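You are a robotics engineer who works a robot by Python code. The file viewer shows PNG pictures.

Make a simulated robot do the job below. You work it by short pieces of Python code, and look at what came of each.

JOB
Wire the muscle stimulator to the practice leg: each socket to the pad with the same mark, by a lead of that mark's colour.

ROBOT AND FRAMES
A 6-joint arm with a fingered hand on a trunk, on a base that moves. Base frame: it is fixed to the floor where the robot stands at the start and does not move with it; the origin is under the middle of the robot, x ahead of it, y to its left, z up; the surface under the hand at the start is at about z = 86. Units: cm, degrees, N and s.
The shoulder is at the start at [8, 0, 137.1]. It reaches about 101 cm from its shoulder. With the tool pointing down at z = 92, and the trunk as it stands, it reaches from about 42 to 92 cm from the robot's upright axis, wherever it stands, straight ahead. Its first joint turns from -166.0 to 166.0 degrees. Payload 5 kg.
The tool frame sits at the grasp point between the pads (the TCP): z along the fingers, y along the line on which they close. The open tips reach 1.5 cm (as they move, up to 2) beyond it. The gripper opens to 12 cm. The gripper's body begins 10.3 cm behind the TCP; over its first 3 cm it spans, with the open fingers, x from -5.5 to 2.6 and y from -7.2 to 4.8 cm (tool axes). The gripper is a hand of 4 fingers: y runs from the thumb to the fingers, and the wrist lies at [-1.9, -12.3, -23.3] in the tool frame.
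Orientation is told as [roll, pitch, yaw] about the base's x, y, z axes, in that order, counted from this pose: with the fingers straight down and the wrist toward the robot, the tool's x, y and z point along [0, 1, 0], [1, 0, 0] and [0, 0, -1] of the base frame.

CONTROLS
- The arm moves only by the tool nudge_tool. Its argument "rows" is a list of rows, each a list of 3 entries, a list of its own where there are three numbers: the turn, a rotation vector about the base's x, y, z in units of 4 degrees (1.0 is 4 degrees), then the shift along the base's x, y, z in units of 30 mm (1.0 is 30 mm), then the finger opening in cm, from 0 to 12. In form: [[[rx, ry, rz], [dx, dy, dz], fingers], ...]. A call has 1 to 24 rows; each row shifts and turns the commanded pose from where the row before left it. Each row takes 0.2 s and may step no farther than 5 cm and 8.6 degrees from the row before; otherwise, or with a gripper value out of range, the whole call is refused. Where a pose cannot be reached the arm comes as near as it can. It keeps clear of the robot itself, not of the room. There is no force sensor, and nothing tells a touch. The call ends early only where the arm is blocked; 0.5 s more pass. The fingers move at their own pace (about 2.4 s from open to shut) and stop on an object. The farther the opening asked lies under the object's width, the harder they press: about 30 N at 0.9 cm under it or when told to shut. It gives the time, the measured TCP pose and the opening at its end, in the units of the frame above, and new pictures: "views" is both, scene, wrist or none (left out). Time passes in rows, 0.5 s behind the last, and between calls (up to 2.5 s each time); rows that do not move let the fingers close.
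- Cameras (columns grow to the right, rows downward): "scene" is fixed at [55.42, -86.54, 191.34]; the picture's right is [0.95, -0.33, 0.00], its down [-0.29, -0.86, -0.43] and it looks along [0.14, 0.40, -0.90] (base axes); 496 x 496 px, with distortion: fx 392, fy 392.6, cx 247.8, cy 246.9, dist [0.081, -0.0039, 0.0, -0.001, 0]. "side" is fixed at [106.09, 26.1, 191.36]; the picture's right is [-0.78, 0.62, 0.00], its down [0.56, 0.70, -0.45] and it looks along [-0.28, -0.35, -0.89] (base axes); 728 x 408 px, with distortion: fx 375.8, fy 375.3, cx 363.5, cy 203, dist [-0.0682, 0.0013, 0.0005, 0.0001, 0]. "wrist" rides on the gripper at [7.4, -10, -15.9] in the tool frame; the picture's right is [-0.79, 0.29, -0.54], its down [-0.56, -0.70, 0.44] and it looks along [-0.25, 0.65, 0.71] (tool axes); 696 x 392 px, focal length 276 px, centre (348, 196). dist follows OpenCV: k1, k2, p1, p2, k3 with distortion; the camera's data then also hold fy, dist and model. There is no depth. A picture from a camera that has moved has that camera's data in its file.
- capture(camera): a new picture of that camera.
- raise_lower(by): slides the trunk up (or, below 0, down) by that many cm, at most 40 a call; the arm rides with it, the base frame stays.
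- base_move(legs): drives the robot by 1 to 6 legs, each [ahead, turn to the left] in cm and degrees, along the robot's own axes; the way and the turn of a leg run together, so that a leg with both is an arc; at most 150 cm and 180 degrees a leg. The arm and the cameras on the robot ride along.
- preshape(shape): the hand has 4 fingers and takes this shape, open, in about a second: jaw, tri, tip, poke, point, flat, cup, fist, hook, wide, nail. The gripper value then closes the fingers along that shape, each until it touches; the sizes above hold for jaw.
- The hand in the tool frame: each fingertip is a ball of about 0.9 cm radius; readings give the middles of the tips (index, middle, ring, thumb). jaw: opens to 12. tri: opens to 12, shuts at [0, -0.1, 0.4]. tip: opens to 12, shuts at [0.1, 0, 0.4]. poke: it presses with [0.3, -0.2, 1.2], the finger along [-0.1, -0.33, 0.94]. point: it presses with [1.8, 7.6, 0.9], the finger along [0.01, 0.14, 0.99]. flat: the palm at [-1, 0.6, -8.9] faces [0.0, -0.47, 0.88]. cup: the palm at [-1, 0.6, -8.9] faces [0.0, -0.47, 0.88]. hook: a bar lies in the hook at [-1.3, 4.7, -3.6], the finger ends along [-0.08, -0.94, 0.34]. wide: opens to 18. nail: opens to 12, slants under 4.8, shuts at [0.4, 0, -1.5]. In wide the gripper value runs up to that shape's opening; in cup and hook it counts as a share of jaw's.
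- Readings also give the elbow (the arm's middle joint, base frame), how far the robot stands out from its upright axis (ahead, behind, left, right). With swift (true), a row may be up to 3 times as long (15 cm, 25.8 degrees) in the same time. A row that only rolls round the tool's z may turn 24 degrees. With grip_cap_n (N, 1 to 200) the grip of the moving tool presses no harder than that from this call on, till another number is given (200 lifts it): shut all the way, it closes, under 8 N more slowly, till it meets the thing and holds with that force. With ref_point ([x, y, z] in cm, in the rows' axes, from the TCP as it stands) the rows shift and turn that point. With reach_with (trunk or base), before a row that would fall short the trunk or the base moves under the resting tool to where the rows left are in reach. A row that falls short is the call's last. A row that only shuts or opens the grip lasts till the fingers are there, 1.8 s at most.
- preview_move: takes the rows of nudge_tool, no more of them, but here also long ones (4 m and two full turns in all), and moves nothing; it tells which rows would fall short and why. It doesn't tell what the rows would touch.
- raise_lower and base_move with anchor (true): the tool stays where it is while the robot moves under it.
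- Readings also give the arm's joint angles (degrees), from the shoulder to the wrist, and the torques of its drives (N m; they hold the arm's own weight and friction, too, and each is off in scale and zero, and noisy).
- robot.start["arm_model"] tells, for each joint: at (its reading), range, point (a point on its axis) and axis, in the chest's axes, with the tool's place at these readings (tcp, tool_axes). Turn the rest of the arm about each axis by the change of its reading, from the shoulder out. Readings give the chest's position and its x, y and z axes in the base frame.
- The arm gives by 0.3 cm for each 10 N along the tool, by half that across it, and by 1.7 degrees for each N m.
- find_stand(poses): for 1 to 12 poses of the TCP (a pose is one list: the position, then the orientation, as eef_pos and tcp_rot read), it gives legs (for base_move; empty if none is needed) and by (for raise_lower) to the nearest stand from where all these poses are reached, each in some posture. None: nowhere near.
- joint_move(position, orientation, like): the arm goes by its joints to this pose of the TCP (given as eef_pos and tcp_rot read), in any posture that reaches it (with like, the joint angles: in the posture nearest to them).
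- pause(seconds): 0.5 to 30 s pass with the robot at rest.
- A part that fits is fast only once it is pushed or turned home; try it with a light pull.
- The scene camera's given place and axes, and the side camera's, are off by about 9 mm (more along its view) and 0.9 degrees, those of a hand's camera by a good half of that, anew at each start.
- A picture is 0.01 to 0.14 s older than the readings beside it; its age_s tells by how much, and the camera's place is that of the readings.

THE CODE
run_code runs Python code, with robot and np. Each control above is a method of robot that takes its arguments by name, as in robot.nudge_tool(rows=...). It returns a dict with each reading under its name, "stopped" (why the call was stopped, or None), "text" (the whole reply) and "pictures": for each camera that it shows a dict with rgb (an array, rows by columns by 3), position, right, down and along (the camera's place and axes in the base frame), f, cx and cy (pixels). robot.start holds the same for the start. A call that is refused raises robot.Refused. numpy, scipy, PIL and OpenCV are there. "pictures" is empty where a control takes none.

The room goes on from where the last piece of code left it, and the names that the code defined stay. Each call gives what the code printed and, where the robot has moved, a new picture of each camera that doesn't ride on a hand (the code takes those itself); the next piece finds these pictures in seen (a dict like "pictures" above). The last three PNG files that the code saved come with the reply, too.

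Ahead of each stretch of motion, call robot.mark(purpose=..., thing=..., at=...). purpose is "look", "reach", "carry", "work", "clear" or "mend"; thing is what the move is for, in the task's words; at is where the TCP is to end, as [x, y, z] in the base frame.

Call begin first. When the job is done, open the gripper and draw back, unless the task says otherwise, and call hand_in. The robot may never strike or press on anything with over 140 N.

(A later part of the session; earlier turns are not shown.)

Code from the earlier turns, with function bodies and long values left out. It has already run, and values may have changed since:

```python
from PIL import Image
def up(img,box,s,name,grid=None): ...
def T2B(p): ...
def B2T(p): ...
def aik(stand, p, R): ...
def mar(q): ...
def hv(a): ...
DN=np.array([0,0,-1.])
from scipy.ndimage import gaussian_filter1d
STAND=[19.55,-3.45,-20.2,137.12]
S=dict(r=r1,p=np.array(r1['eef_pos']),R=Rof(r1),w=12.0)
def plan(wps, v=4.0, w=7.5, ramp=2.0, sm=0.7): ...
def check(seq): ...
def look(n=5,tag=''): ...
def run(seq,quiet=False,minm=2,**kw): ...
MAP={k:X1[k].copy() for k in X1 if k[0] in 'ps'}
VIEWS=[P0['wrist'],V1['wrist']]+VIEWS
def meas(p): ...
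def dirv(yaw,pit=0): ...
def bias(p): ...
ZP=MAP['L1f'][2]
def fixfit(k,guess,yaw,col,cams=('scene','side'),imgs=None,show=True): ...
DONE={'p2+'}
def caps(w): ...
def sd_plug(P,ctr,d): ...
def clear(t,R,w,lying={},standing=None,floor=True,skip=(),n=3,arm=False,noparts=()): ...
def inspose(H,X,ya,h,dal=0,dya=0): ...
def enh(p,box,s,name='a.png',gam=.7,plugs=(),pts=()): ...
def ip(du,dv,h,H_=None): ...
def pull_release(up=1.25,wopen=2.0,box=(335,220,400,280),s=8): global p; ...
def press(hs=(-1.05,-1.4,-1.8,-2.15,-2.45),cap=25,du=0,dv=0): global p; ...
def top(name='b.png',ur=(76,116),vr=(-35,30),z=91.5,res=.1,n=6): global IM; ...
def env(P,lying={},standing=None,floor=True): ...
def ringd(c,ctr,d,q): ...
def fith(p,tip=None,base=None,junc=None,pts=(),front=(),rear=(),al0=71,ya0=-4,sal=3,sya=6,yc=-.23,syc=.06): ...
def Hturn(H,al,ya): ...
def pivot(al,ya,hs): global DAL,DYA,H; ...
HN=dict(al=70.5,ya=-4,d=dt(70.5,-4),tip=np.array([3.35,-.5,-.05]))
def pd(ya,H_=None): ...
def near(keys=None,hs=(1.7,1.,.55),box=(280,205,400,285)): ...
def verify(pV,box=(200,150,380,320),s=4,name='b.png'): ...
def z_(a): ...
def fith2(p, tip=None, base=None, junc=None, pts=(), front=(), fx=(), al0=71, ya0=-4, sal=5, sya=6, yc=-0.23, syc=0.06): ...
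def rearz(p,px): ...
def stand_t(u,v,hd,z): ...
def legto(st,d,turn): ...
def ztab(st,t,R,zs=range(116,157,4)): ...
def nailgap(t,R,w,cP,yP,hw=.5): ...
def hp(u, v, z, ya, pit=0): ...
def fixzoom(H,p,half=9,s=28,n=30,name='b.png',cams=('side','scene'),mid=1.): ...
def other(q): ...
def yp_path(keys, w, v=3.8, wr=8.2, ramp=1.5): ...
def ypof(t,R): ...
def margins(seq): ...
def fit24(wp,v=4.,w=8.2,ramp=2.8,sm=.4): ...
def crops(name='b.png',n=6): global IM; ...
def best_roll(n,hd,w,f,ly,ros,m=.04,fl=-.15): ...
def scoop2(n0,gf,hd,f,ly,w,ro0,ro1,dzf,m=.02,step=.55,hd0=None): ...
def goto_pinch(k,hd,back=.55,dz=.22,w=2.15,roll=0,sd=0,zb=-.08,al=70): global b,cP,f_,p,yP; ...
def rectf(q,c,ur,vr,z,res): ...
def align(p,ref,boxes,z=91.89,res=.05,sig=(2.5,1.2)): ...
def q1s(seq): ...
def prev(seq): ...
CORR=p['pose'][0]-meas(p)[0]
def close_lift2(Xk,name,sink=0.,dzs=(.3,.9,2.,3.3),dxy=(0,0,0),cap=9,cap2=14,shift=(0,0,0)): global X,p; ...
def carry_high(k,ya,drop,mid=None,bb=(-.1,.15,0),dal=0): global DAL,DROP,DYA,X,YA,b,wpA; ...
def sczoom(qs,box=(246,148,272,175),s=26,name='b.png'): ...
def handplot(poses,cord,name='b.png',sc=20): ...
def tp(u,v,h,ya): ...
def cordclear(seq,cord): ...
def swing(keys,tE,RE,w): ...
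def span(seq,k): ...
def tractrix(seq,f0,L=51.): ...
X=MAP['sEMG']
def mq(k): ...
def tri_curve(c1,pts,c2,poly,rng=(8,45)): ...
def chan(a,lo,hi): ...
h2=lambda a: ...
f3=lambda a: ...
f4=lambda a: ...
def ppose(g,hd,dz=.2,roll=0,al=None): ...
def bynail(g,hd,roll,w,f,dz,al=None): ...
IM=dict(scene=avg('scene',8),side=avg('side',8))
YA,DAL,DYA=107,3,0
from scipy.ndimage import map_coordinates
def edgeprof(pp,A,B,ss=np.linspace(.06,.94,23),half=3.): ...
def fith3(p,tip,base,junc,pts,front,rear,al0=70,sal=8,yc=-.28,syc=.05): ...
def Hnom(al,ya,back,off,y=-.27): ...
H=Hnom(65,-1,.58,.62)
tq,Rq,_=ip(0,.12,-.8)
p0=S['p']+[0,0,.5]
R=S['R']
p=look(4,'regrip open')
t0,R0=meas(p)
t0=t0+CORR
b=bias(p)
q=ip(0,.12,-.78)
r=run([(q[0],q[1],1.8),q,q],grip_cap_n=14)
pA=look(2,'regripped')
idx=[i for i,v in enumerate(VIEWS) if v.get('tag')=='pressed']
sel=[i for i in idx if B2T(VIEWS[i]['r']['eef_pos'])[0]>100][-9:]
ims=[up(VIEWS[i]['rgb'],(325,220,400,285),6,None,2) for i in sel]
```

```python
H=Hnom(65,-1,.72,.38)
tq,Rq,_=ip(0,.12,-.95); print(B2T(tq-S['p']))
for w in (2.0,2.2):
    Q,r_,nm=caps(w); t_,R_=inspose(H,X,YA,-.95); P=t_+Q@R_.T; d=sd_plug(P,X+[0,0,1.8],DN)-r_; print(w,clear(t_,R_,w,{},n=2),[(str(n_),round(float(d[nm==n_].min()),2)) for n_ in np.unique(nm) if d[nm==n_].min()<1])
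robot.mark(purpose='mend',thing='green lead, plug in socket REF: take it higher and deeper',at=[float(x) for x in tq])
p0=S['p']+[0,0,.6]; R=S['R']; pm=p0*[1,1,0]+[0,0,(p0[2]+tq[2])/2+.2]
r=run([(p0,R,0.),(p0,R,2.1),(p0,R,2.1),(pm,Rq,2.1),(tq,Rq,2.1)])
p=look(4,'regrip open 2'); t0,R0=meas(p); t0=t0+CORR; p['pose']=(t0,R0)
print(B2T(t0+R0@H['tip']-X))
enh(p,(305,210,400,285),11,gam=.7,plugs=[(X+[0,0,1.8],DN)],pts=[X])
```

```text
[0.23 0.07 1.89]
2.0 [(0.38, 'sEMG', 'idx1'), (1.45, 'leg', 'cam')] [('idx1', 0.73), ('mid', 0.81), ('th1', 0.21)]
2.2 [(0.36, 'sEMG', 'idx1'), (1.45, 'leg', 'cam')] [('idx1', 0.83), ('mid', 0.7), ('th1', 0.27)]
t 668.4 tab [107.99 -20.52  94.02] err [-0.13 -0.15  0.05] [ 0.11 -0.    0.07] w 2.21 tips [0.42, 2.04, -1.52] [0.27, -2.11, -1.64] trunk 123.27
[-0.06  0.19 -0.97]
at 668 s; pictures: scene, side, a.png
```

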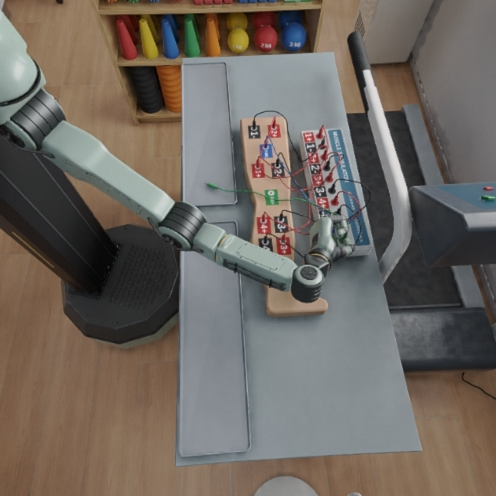

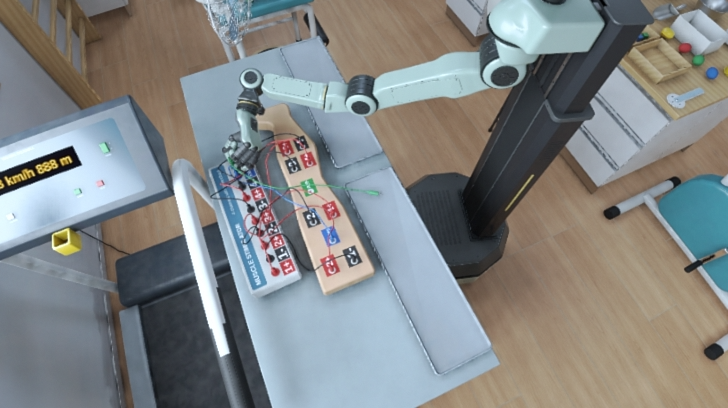

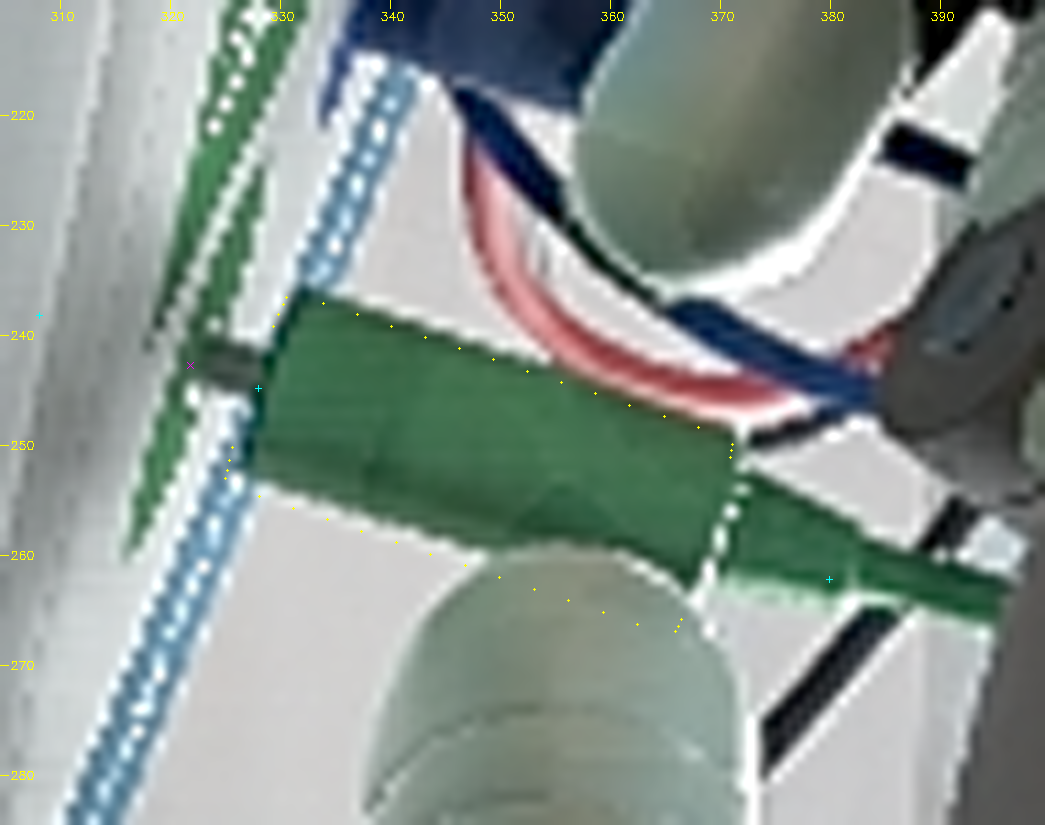

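```python
b=bias(p); rfree=p['r']; print(B2T(b[0]))
robot.mark(purpose='work',thing='green lead, plug into socket REF',at=[float(x) for x in ip(0,0,-1.4)[0]])
q=ip(0,.16,-.97)
r=run([(q[0],q[1],2.1),q,q],grip_cap_n=16)
pA=look(2,'regripped 2'); enh(pA,(320,215,400,285),10,name='b.png',gam=.7)
press(hs=(-1.2,-1.55,-1.9,-2.2,-2.45),cap=28,du=0,dv=.16)
```

```text
[-0.26  0.1   0.15]
t 670.3 tab [108.16 -20.49  94.14] err [ 0.   -0.1   0.17] [ 0.44 -0.08  0.33] w 0.38 tips [0.59, 0.94, -1.49] [0.29, -1.41, -1.68] trunk 123.27
t 671.7 tab [108.15 -20.62  93.51] err [-0.01 -0.23  1.02] [ 0.43 -0.4   0.33] w 0.27 tips [0.59, 0.86, -1.41] [0.2, -1.44, -1.69] trunk 123.15
 tip-hole [ 0.14  0.09 -1.59] F [ 0.2  1.2 13.4] w 0.27 slip [5.69 1.95]
at 672 s; pictures: scene, side, b.png, a.png
```

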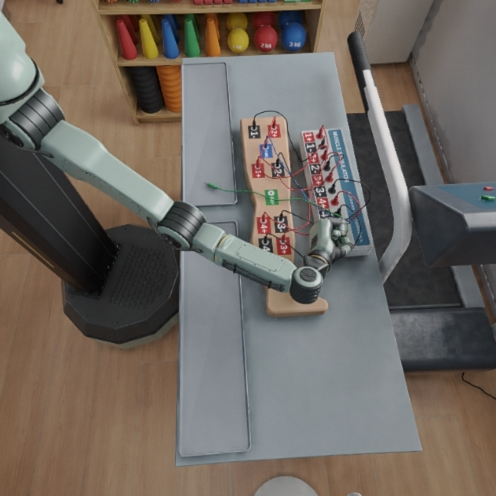

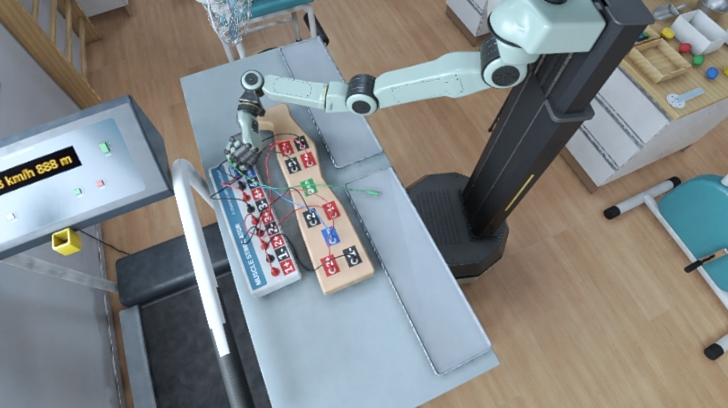

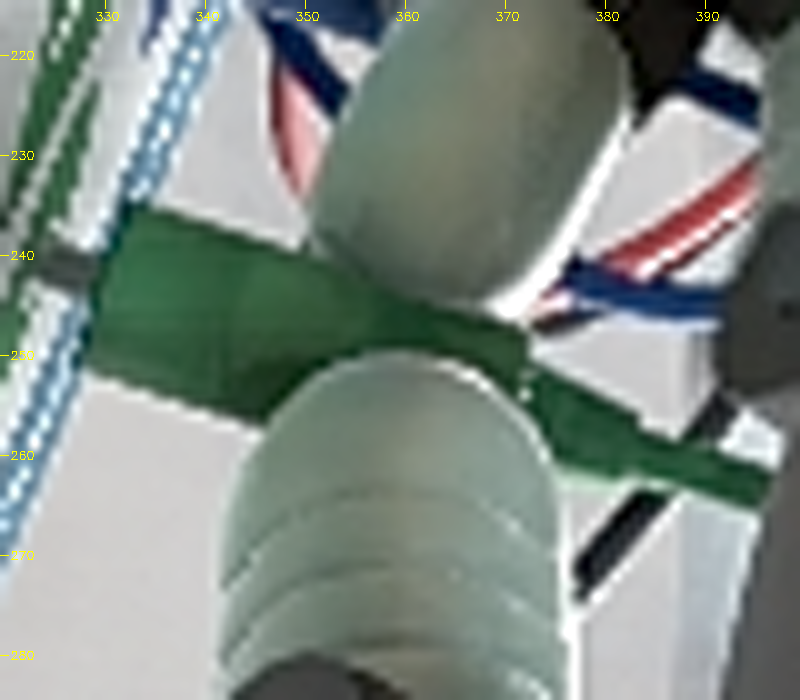

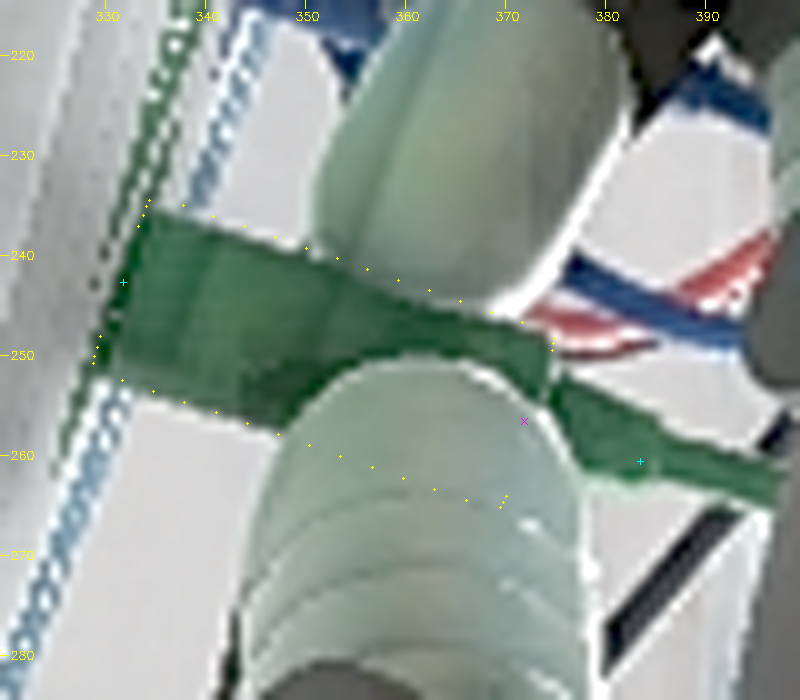

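```python
press(hs=(-2.62,-2.75),cap=28,du=0,dv=.16)
pHm=p
pull_release(up=1.55,wopen=2.1,box=(320,220,390,275),s=9)
```

```text
t 672.3 tab [108.1  -20.69  93.29] err [-0.06 -0.29  1.1 ] [ 0.43 -0.4   0.33] w 0.27 tips [0.55, 0.97, -1.39] [0.04, -1.23, -1.68] trunk 123.15
 tip-hole [ 0.12  0.   -1.69] F [-1.2  1.9 16.5] w 0.27 slip [1.85 0.13]
t 673.7 tab [108.17 -20.48  93.61] err [ 0.01 -0.09 -0.13] [0.38 0.11 0.24] w 0.19 tips [0.57, 0.91, -1.37] [0.24, -1.46, -1.67] trunk 123.34
pull F [-0.3 -0.3 -9. ] rise 0.32
t 675.4 tab [107.97 -20.53  93.35] err [-0.19 -0.14 -0.09] [ 0.02 -0.11  0.23] w 2.21 tips [0.36, 1.96, -1.56] [0.25, -2.13, -1.6] trunk 123.28
at 675 s; pictures: scene, side, a.png
```

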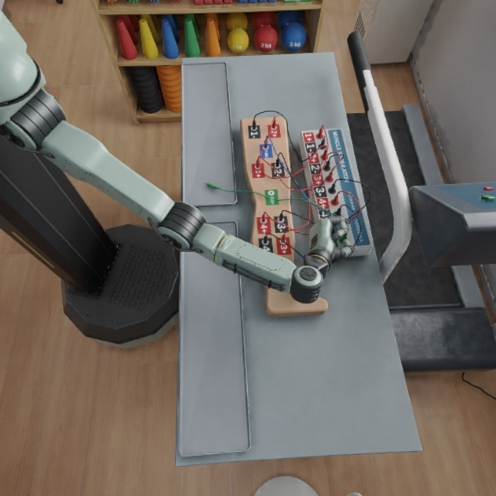

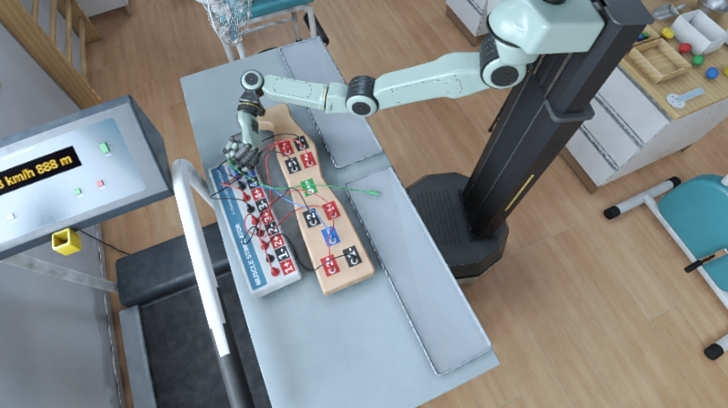

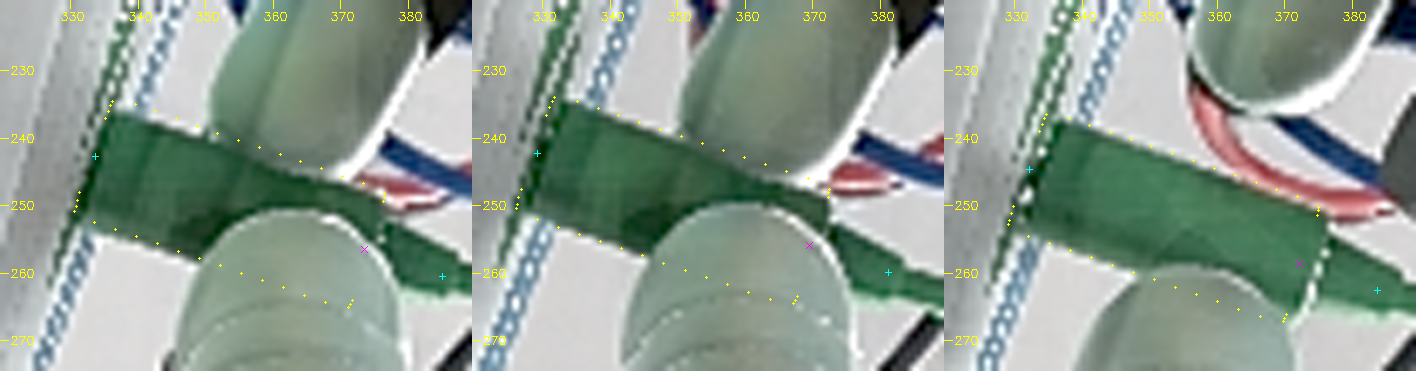

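```python
pR=look(12,'released sREF'); t0,R0=meas(pR); pR['pose']=(t0+CORR,R0)
A=enh(pHm,(318,205,385,272),11,None,gam=.7); B=enh(pR,(318,205,385,272),11,None,gam=.7)
Image.fromarray(np.hstack([A,B])).save('a.png')
def edgex(pp,y,x0,x1,sign):
    g=pp['f32'].astype(float)@[.3,.59,.11]; xs=np.arange(x0,x1,.02); v=np.mean([map_coordinates(g,[np.full_like(xs,y+dy),xs-.3*dy],order=3) for dy in (-2,-1,0,1,2)],0); gr=sign*np.gradient(gaussian_filter1d(v,20)); w=np.clip(gr-.5*gr.max(),0,None); return float((w*xs).sum()/w.sum())
for nm,pp,y in (('pressed',pHm,249.5),('released',pR,253)):
    print(nm,'rear',edgex(pp,y,373,380,1))
```

```text
pressed rear 374.7999232952625
released rear 376.1719251387463
at 675 s; pictures: a.png
```

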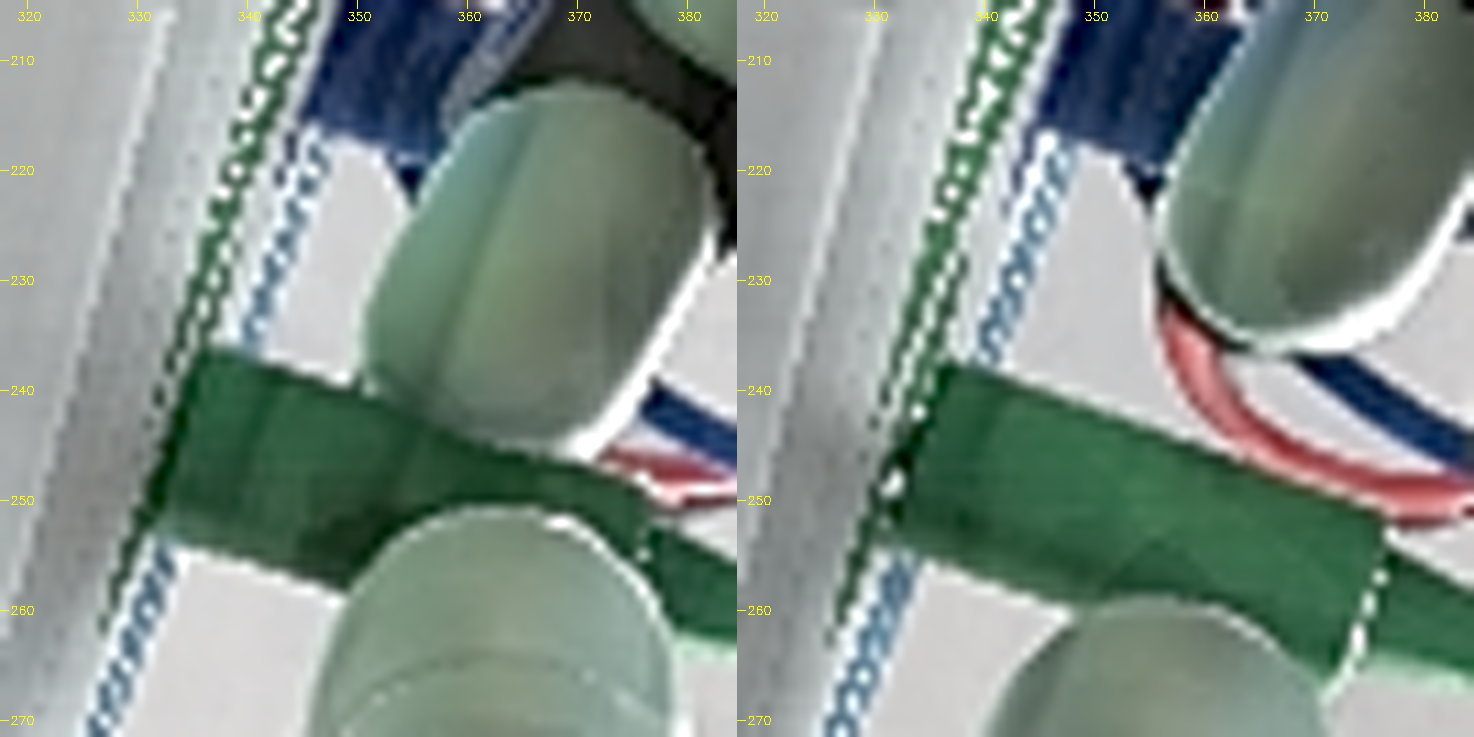

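```python
idx=[i for i,v in enumerate(VIEWS) if v.get('tag')=='released' and B2T(v['r']['eef_pos'])[0]>100][-9:]
ims=[enh(VIEWS[i],(322,225,358,262),12,None,gam=.6) for i in idx]
while len(ims)%3: ims.append(ims[0]*0)
Image.fromarray(np.vstack([np.hstack(ims[i:i+3]) for i in range(0,len(ims),3)])).save('a.png'); print(idx,[B2T(VIEWS[i]['r']['eef_pos']) for i in idx])
```

```text
[91, 115, 137, 179, 206, 231, 269, 299, 332] [array([107.17,   4.88,  93.1 ]), array([107.07,   0.44,  93.48]), array([106.16,  11.32,  93.16]), array([107.27,  -3.77,  93.56]), array([107.55,  -8.09,  93.65]), array([107.44, -12.09,  93.42]), array([106.08,  15.62,  93.16]), array([107.4 , -16.5 ,  93.25]), array([107.97, -20.53,  93.35])]
at 675 s; pictures: a.png
```

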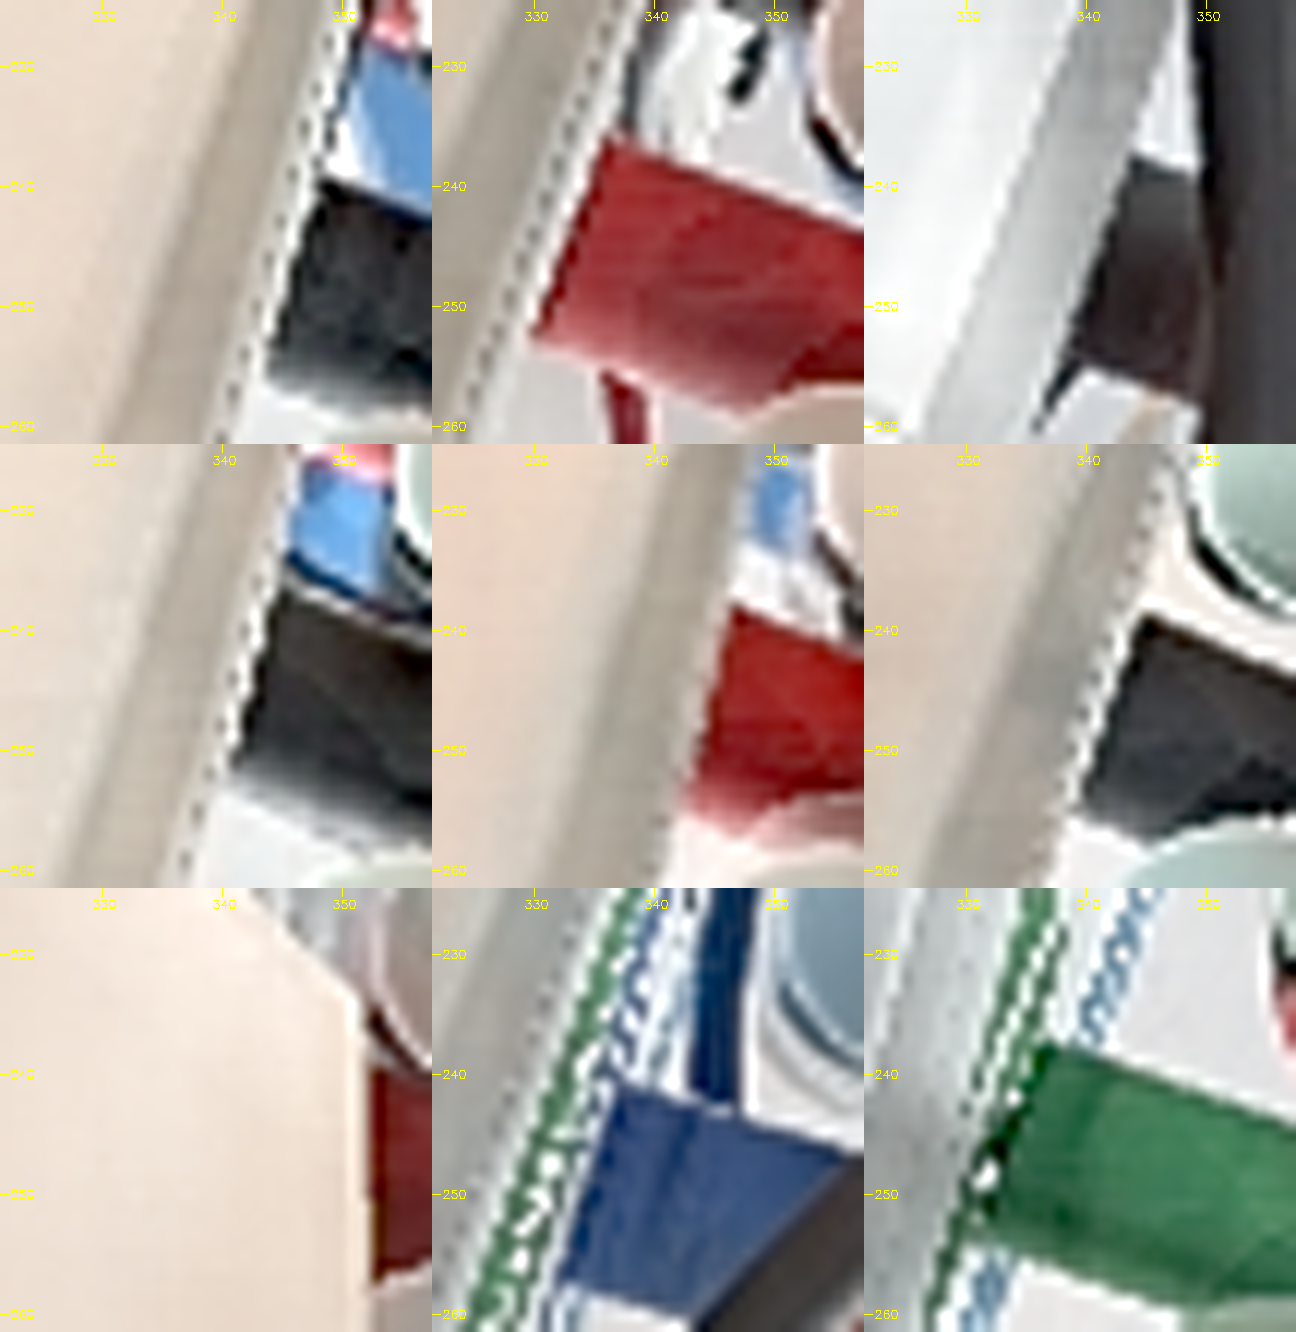

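```python
robot.mark(purpose='work',thing='green lead, plug into socket REF',at=[float(x) for x in ip(0,0,-1.4)[0]])
q=ip(.06,.16,-1.4)
r=run([(q[0],q[1],2.1),q,q],grip_cap_n=20)
pA=look(1,'regripped 3')
press(hs=(-1.7,-2.1,-2.45,-2.7),cap=28,du=.04,dv=.16)
pHm=p
pn=S['p']+[0,0,1.05]; R=S['R']
robot.mark(purpose='clear',thing='plug just pressed home',at=[float(x) for x in pn+[0,0,8]])
r=run([(pn-[0,0,.45],R,0.),(pn,R,2.1),(pn,R,2.1),(pn,R,2.1)])
pR=look(8,'released')
A=enh(pHm,(318,205,385,272),11,None,gam=.7); B=enh(pR,(318,205,385,272),11,None,gam=.7)
Image.fromarray(np.hstack([A,B])).save('a.png')
```

```text
t 677.2 tab [108.09 -20.62  93.37] err [-0.13 -0.22 -0.17] [ 0.12 -0.08  0.23] w 0.39 tips [0.52, 0.9, -1.52] [0.29, -1.48, -1.68] trunk 123.28
t 678.3 tab [107.97 -20.52  93.22] err [-0.23 -0.13  0.98] [-0.14 -0.58  0.23] w 0.27 tips [0.49, 0.9, -1.4] [0.11, -1.33, -1.72] trunk 123.2
 tip-hole [ 0.1   0.15 -1.77] F [-1.4  1.4 15. ] w 0.27 slip [4.35 1.15]
t 679.5 tab [108.21 -20.42  93.23] err [ 0.01 -0.02 -0.06] [-0.   -0.01  0.14] w 2.35 tips [0.44, 2.15, -1.51] [0.31, -2.14, -1.69] trunk 123.2
at 680 s; pictures: scene, side, a.png
```

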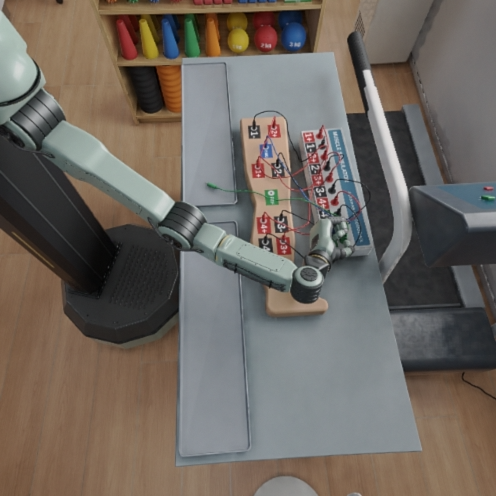

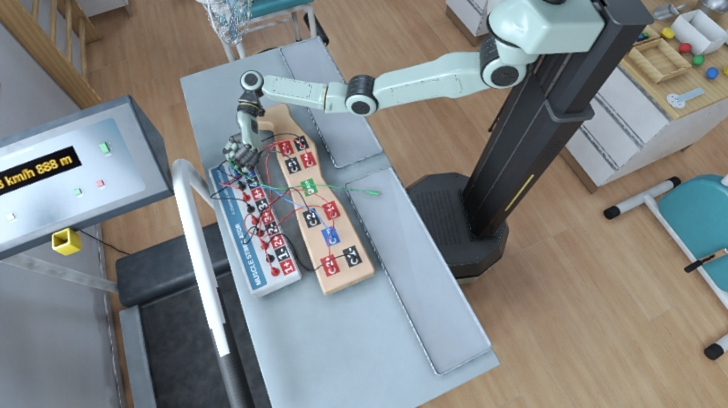

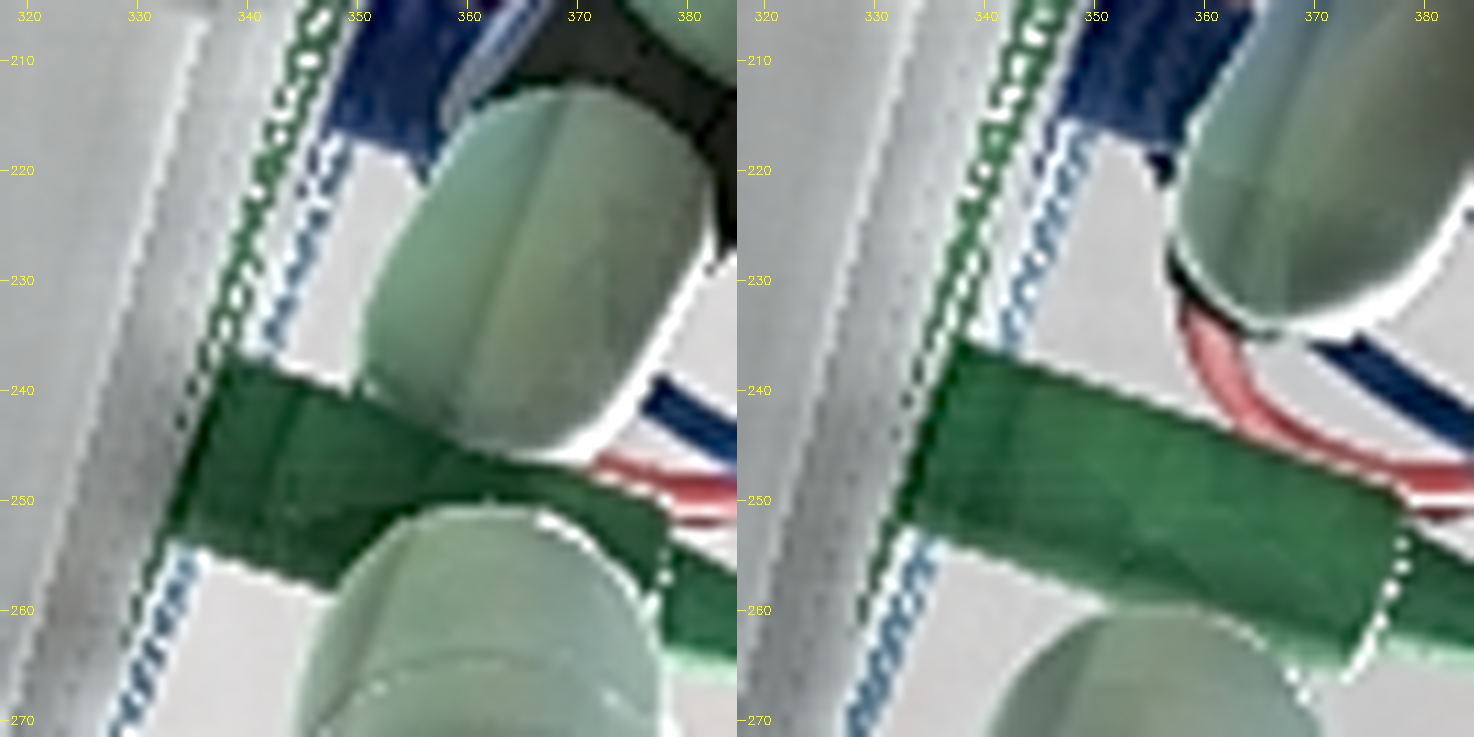

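```python
DONE.add('sREF')
Image.fromarray(np.clip(pR['f32'],0,255).astype(np.uint8)).crop((200,0,560,330)).resize((1260,1155),Image.BICUBIC).save('c.png')
top('b.png',(55,120),(-35,25),88,.08,8)
B=Image.fromarray(np.clip(IM['side']['f32'],0,255).astype(np.uint8)).crop((205,115,325,205)).resize((1200,900),Image.BICUBIC); B.save('a.png')
```

```text
at 680 s; pictures: c.png, b.png, a.png
```

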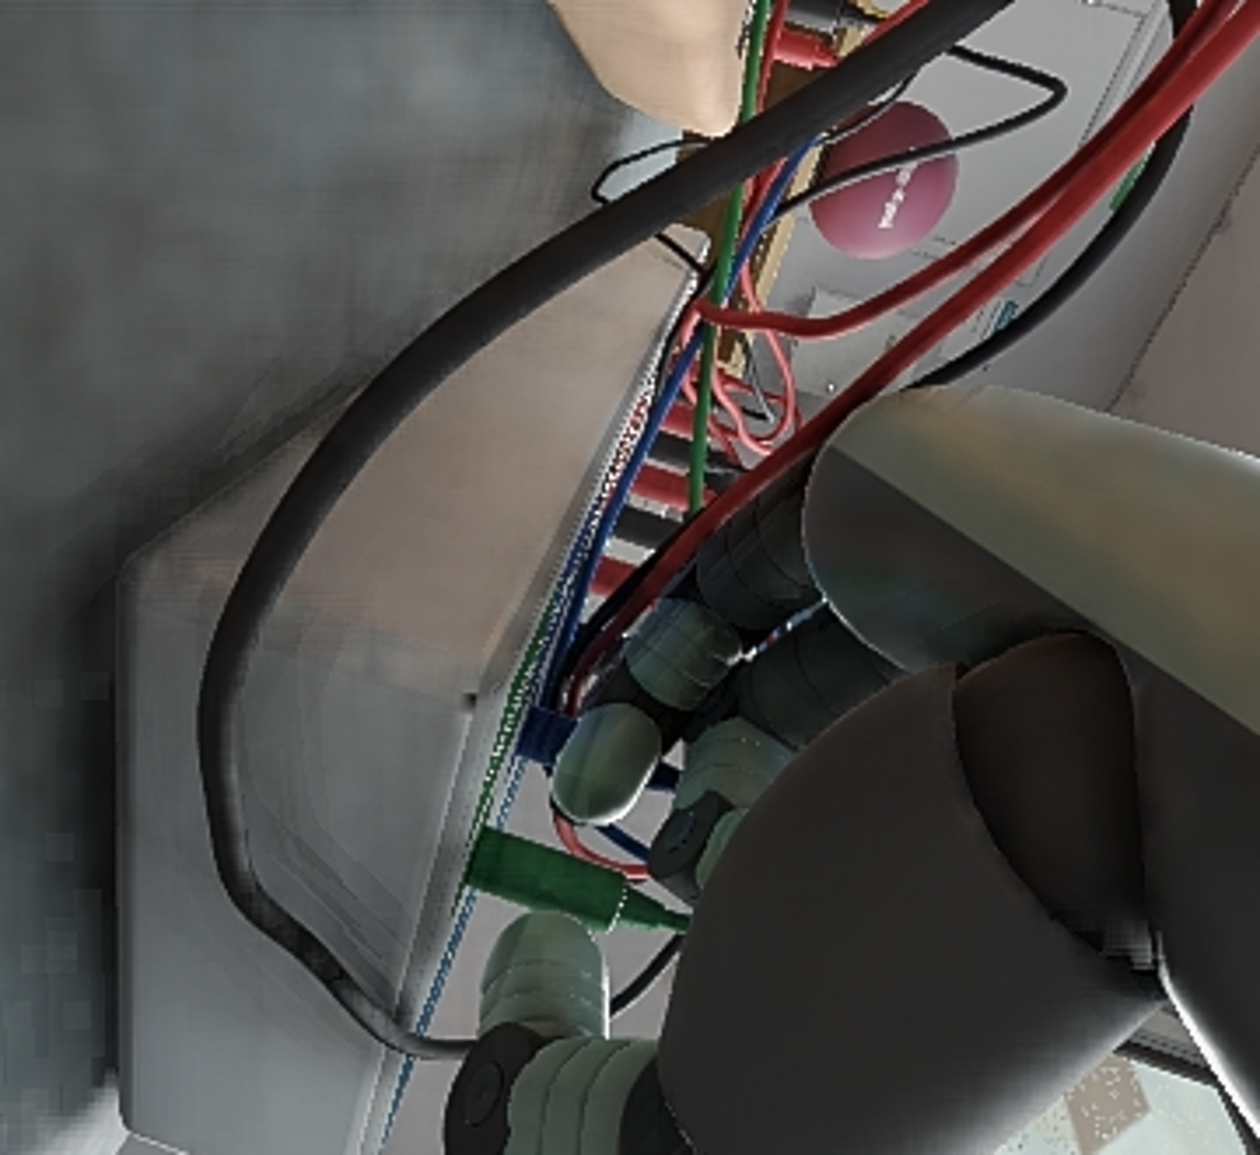

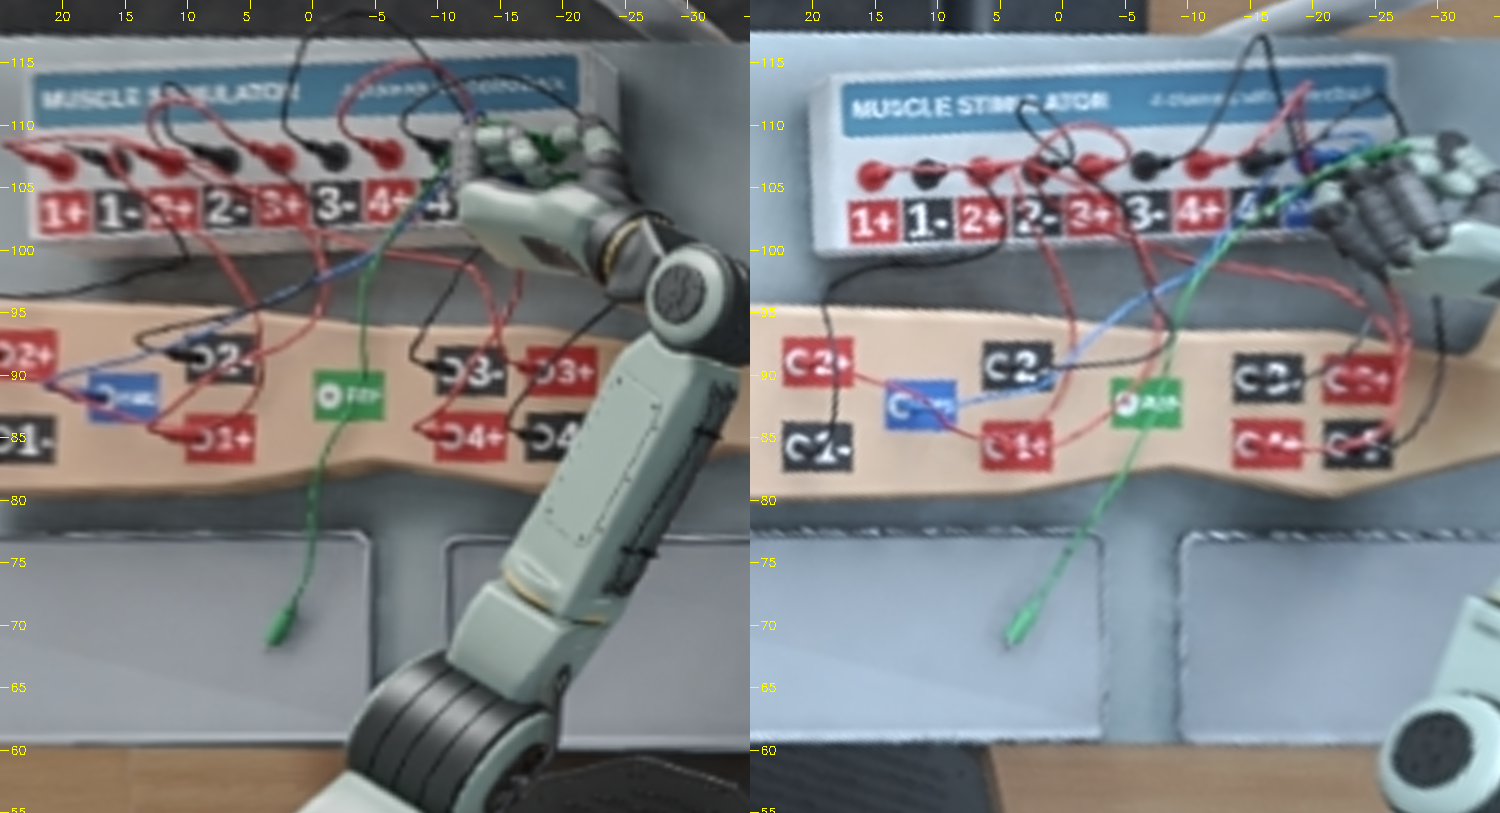

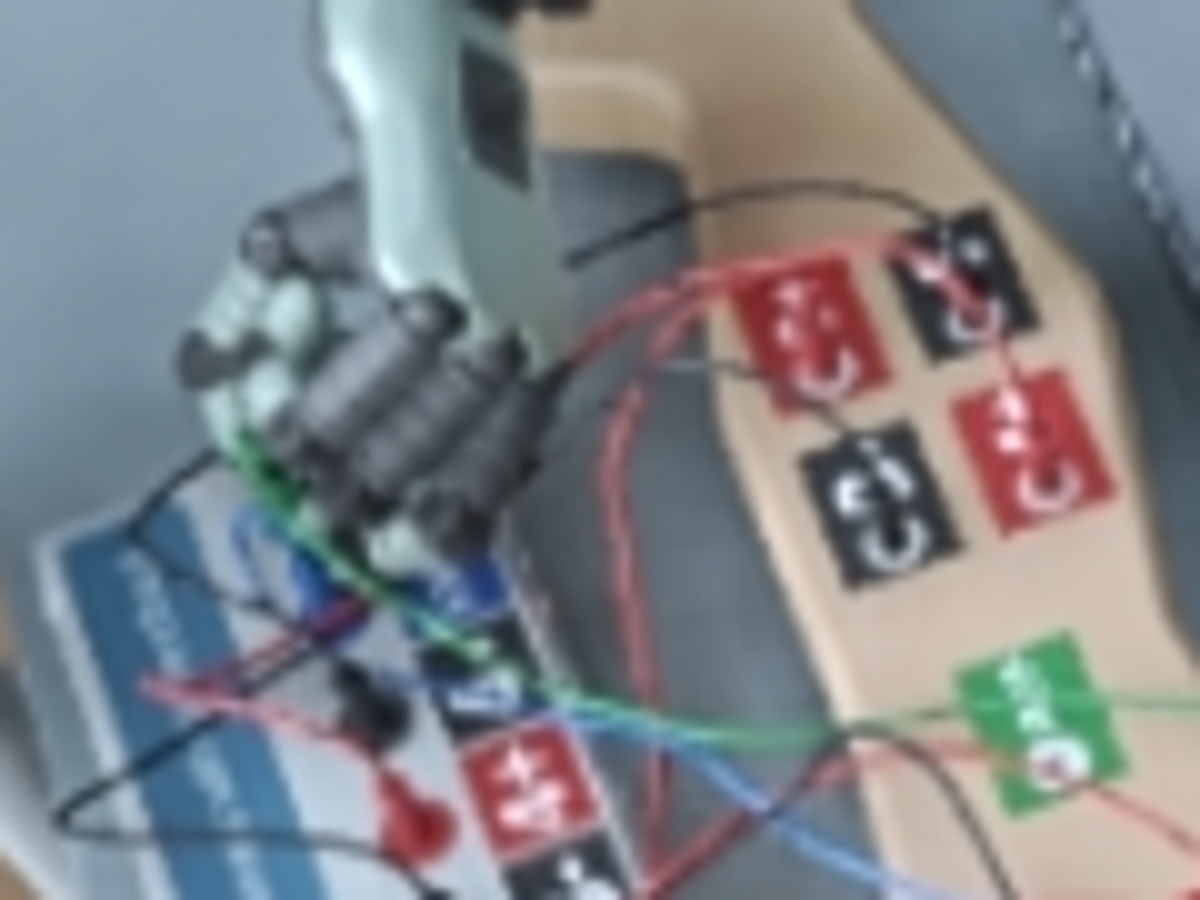

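```python
ALP=70
cP,yP=fixfit('L5n',T2B([70,2.7,ZP]),135,'green',imgs=IM); LY={'L5n':(cP,yP)}; print(B2T(cP),yP)
tG,RG_=ppose(cP-.55*dirv(yP),yP,.25,0,70); print(np.round(ypof(tG,RG_),1),clear(tG,RG_,2.15,LY,n=4))
for z in (123,130,136,142,147,152):
    st=list(STAND); st[3]=z; q=aik(st,tG,RG_); q2=aik(st,tG+[0,0,8],RG_)
    o=[]
    for ya in (55,62,70,78):
        qq=aik(st,*inspose(HN,MAP['pREF'],ya,-1.4)); o.append(None if qq is None else (ya,round(mar(qq)),round(qq[1])))
    print(z,None if q is None else (round(mar(q)),round(q[1])),None if q2 is None else (round(mar(q2)),round(q2[1])),o)
```

```text
L5n scene [69.8   3.25] 149.3 0.42
L5n side [69.89  3.08] 144.0 0.54
[69.85  3.16 87.31] 146.63923583344598
[70.3  2.9 87.6 60.6 90.5] [(-0.23, 'table', 'idx1'), (0.4, 'L5n', 'th1'), (0.49, 'rimL', 'ring'), (2.69, 'leg', 'palm')]
123 (-12, 16) (-19, 25) [(55, 16, 0), (62, 16, 0), (70, 18, 1), (78, 20, 3)]
130 (-5, 10) (-13, 17) [(55, 24, -5), (62, 24, -5), (70, 25, -4), (78, 28, -1)]
136 (2, 6) (-7, 11) [(55, 32, -8), (62, 32, -8), (70, 33, -6), (78, 36, -4)]
142 (9, 4) (0, 7) [(55, 41, -9), (62, 41, -8), (70, 39, -7), (78, 30, -5)]
147 (15, 4) (5, 5) [(55, 50, -8), (62, 40, -8), (70, 26, -7), (78, 19, -4)]
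152 (21, 4) (11, 4) [(55, 38, -7), (62, 16, -7), (70, 10, -5), (78, 7, -3)]
at 680 s; pictures: none, as the robot has not moved
```

```python
p0=S['p'].copy(); R=S['R']; bk=-hv(YA-90)
tE,RE=hp(97,-19,107,101,9)
seq=plan([(p0+bk*1.6+[0,0,.9],R,2.1,.45),(p0+bk*3.2+[0,0,5],R,2.1,.8),(tE,RE,2.15)],v=3.8,ramp=1.5,sm=.4)
print(check(seq),[clear(a,R_,w,{},n=2) for a,R_,w in seq[:4]])
st=list(STAND); print([(z,round(mar(aik(st[:3]+[z],tE,RE)))) for z in (123,135,145,150)])
pv=prev(seq); print(pv[:30])
```

```text
(7, 'margin', np.float64(14.2), 'min|q6|', 92, 'maxstep', 11) [[(0.33, 'sREF', 'th1'), (0.6, 'sEMG', 'idx1')], [(1.08, 'sREF', 'th1'), (1.75, 'sEMG', 'idx1')], [(3.0, 'sREF', 'th1'), (3.66, 'sEMG', 'idx1')], [(5.92, 'sREF', 'th1'), (6.4, 'sEMG', 'idx1')]]
[(123, 14), (135, 18), (145, 23), (150, 22)]
every row is in reach
fingerti
at 680 s; pictures: scene, side
```

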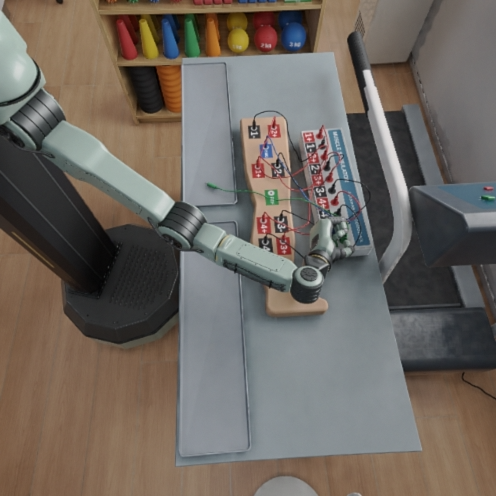

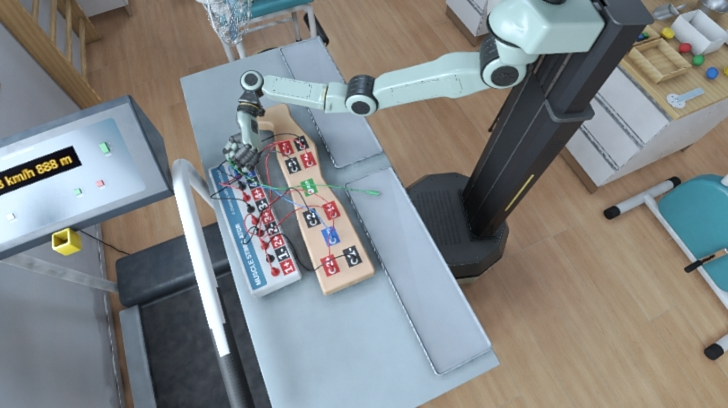

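```python
robot.mark(purpose='clear',thing='green plug in socket REF',at=[float(x) for x in tE])
r=run(seq)
pV=look(6,'after sREF'); verify(pV,box=(110,150,330,392),s=4,name='a.png')
Image.fromarray(pV['rgb']).resize((1392,784),Image.LANCZOS).save('c.png')
top('b.png',(55,120),(-35,25),88,.08,8)
```

```text
t 681.4 tab [ 98.44 -18.88 106.53] err [-0.1  -0.27 -0.05] [ 0.15  0.01 -0.07] w 2.29 tips [0.41, 1.98, -1.49] [0.31, -2.14, -1.69] trunk 123.2
at 681 s; pictures: scene, side, a.png, c.png, b.png
```

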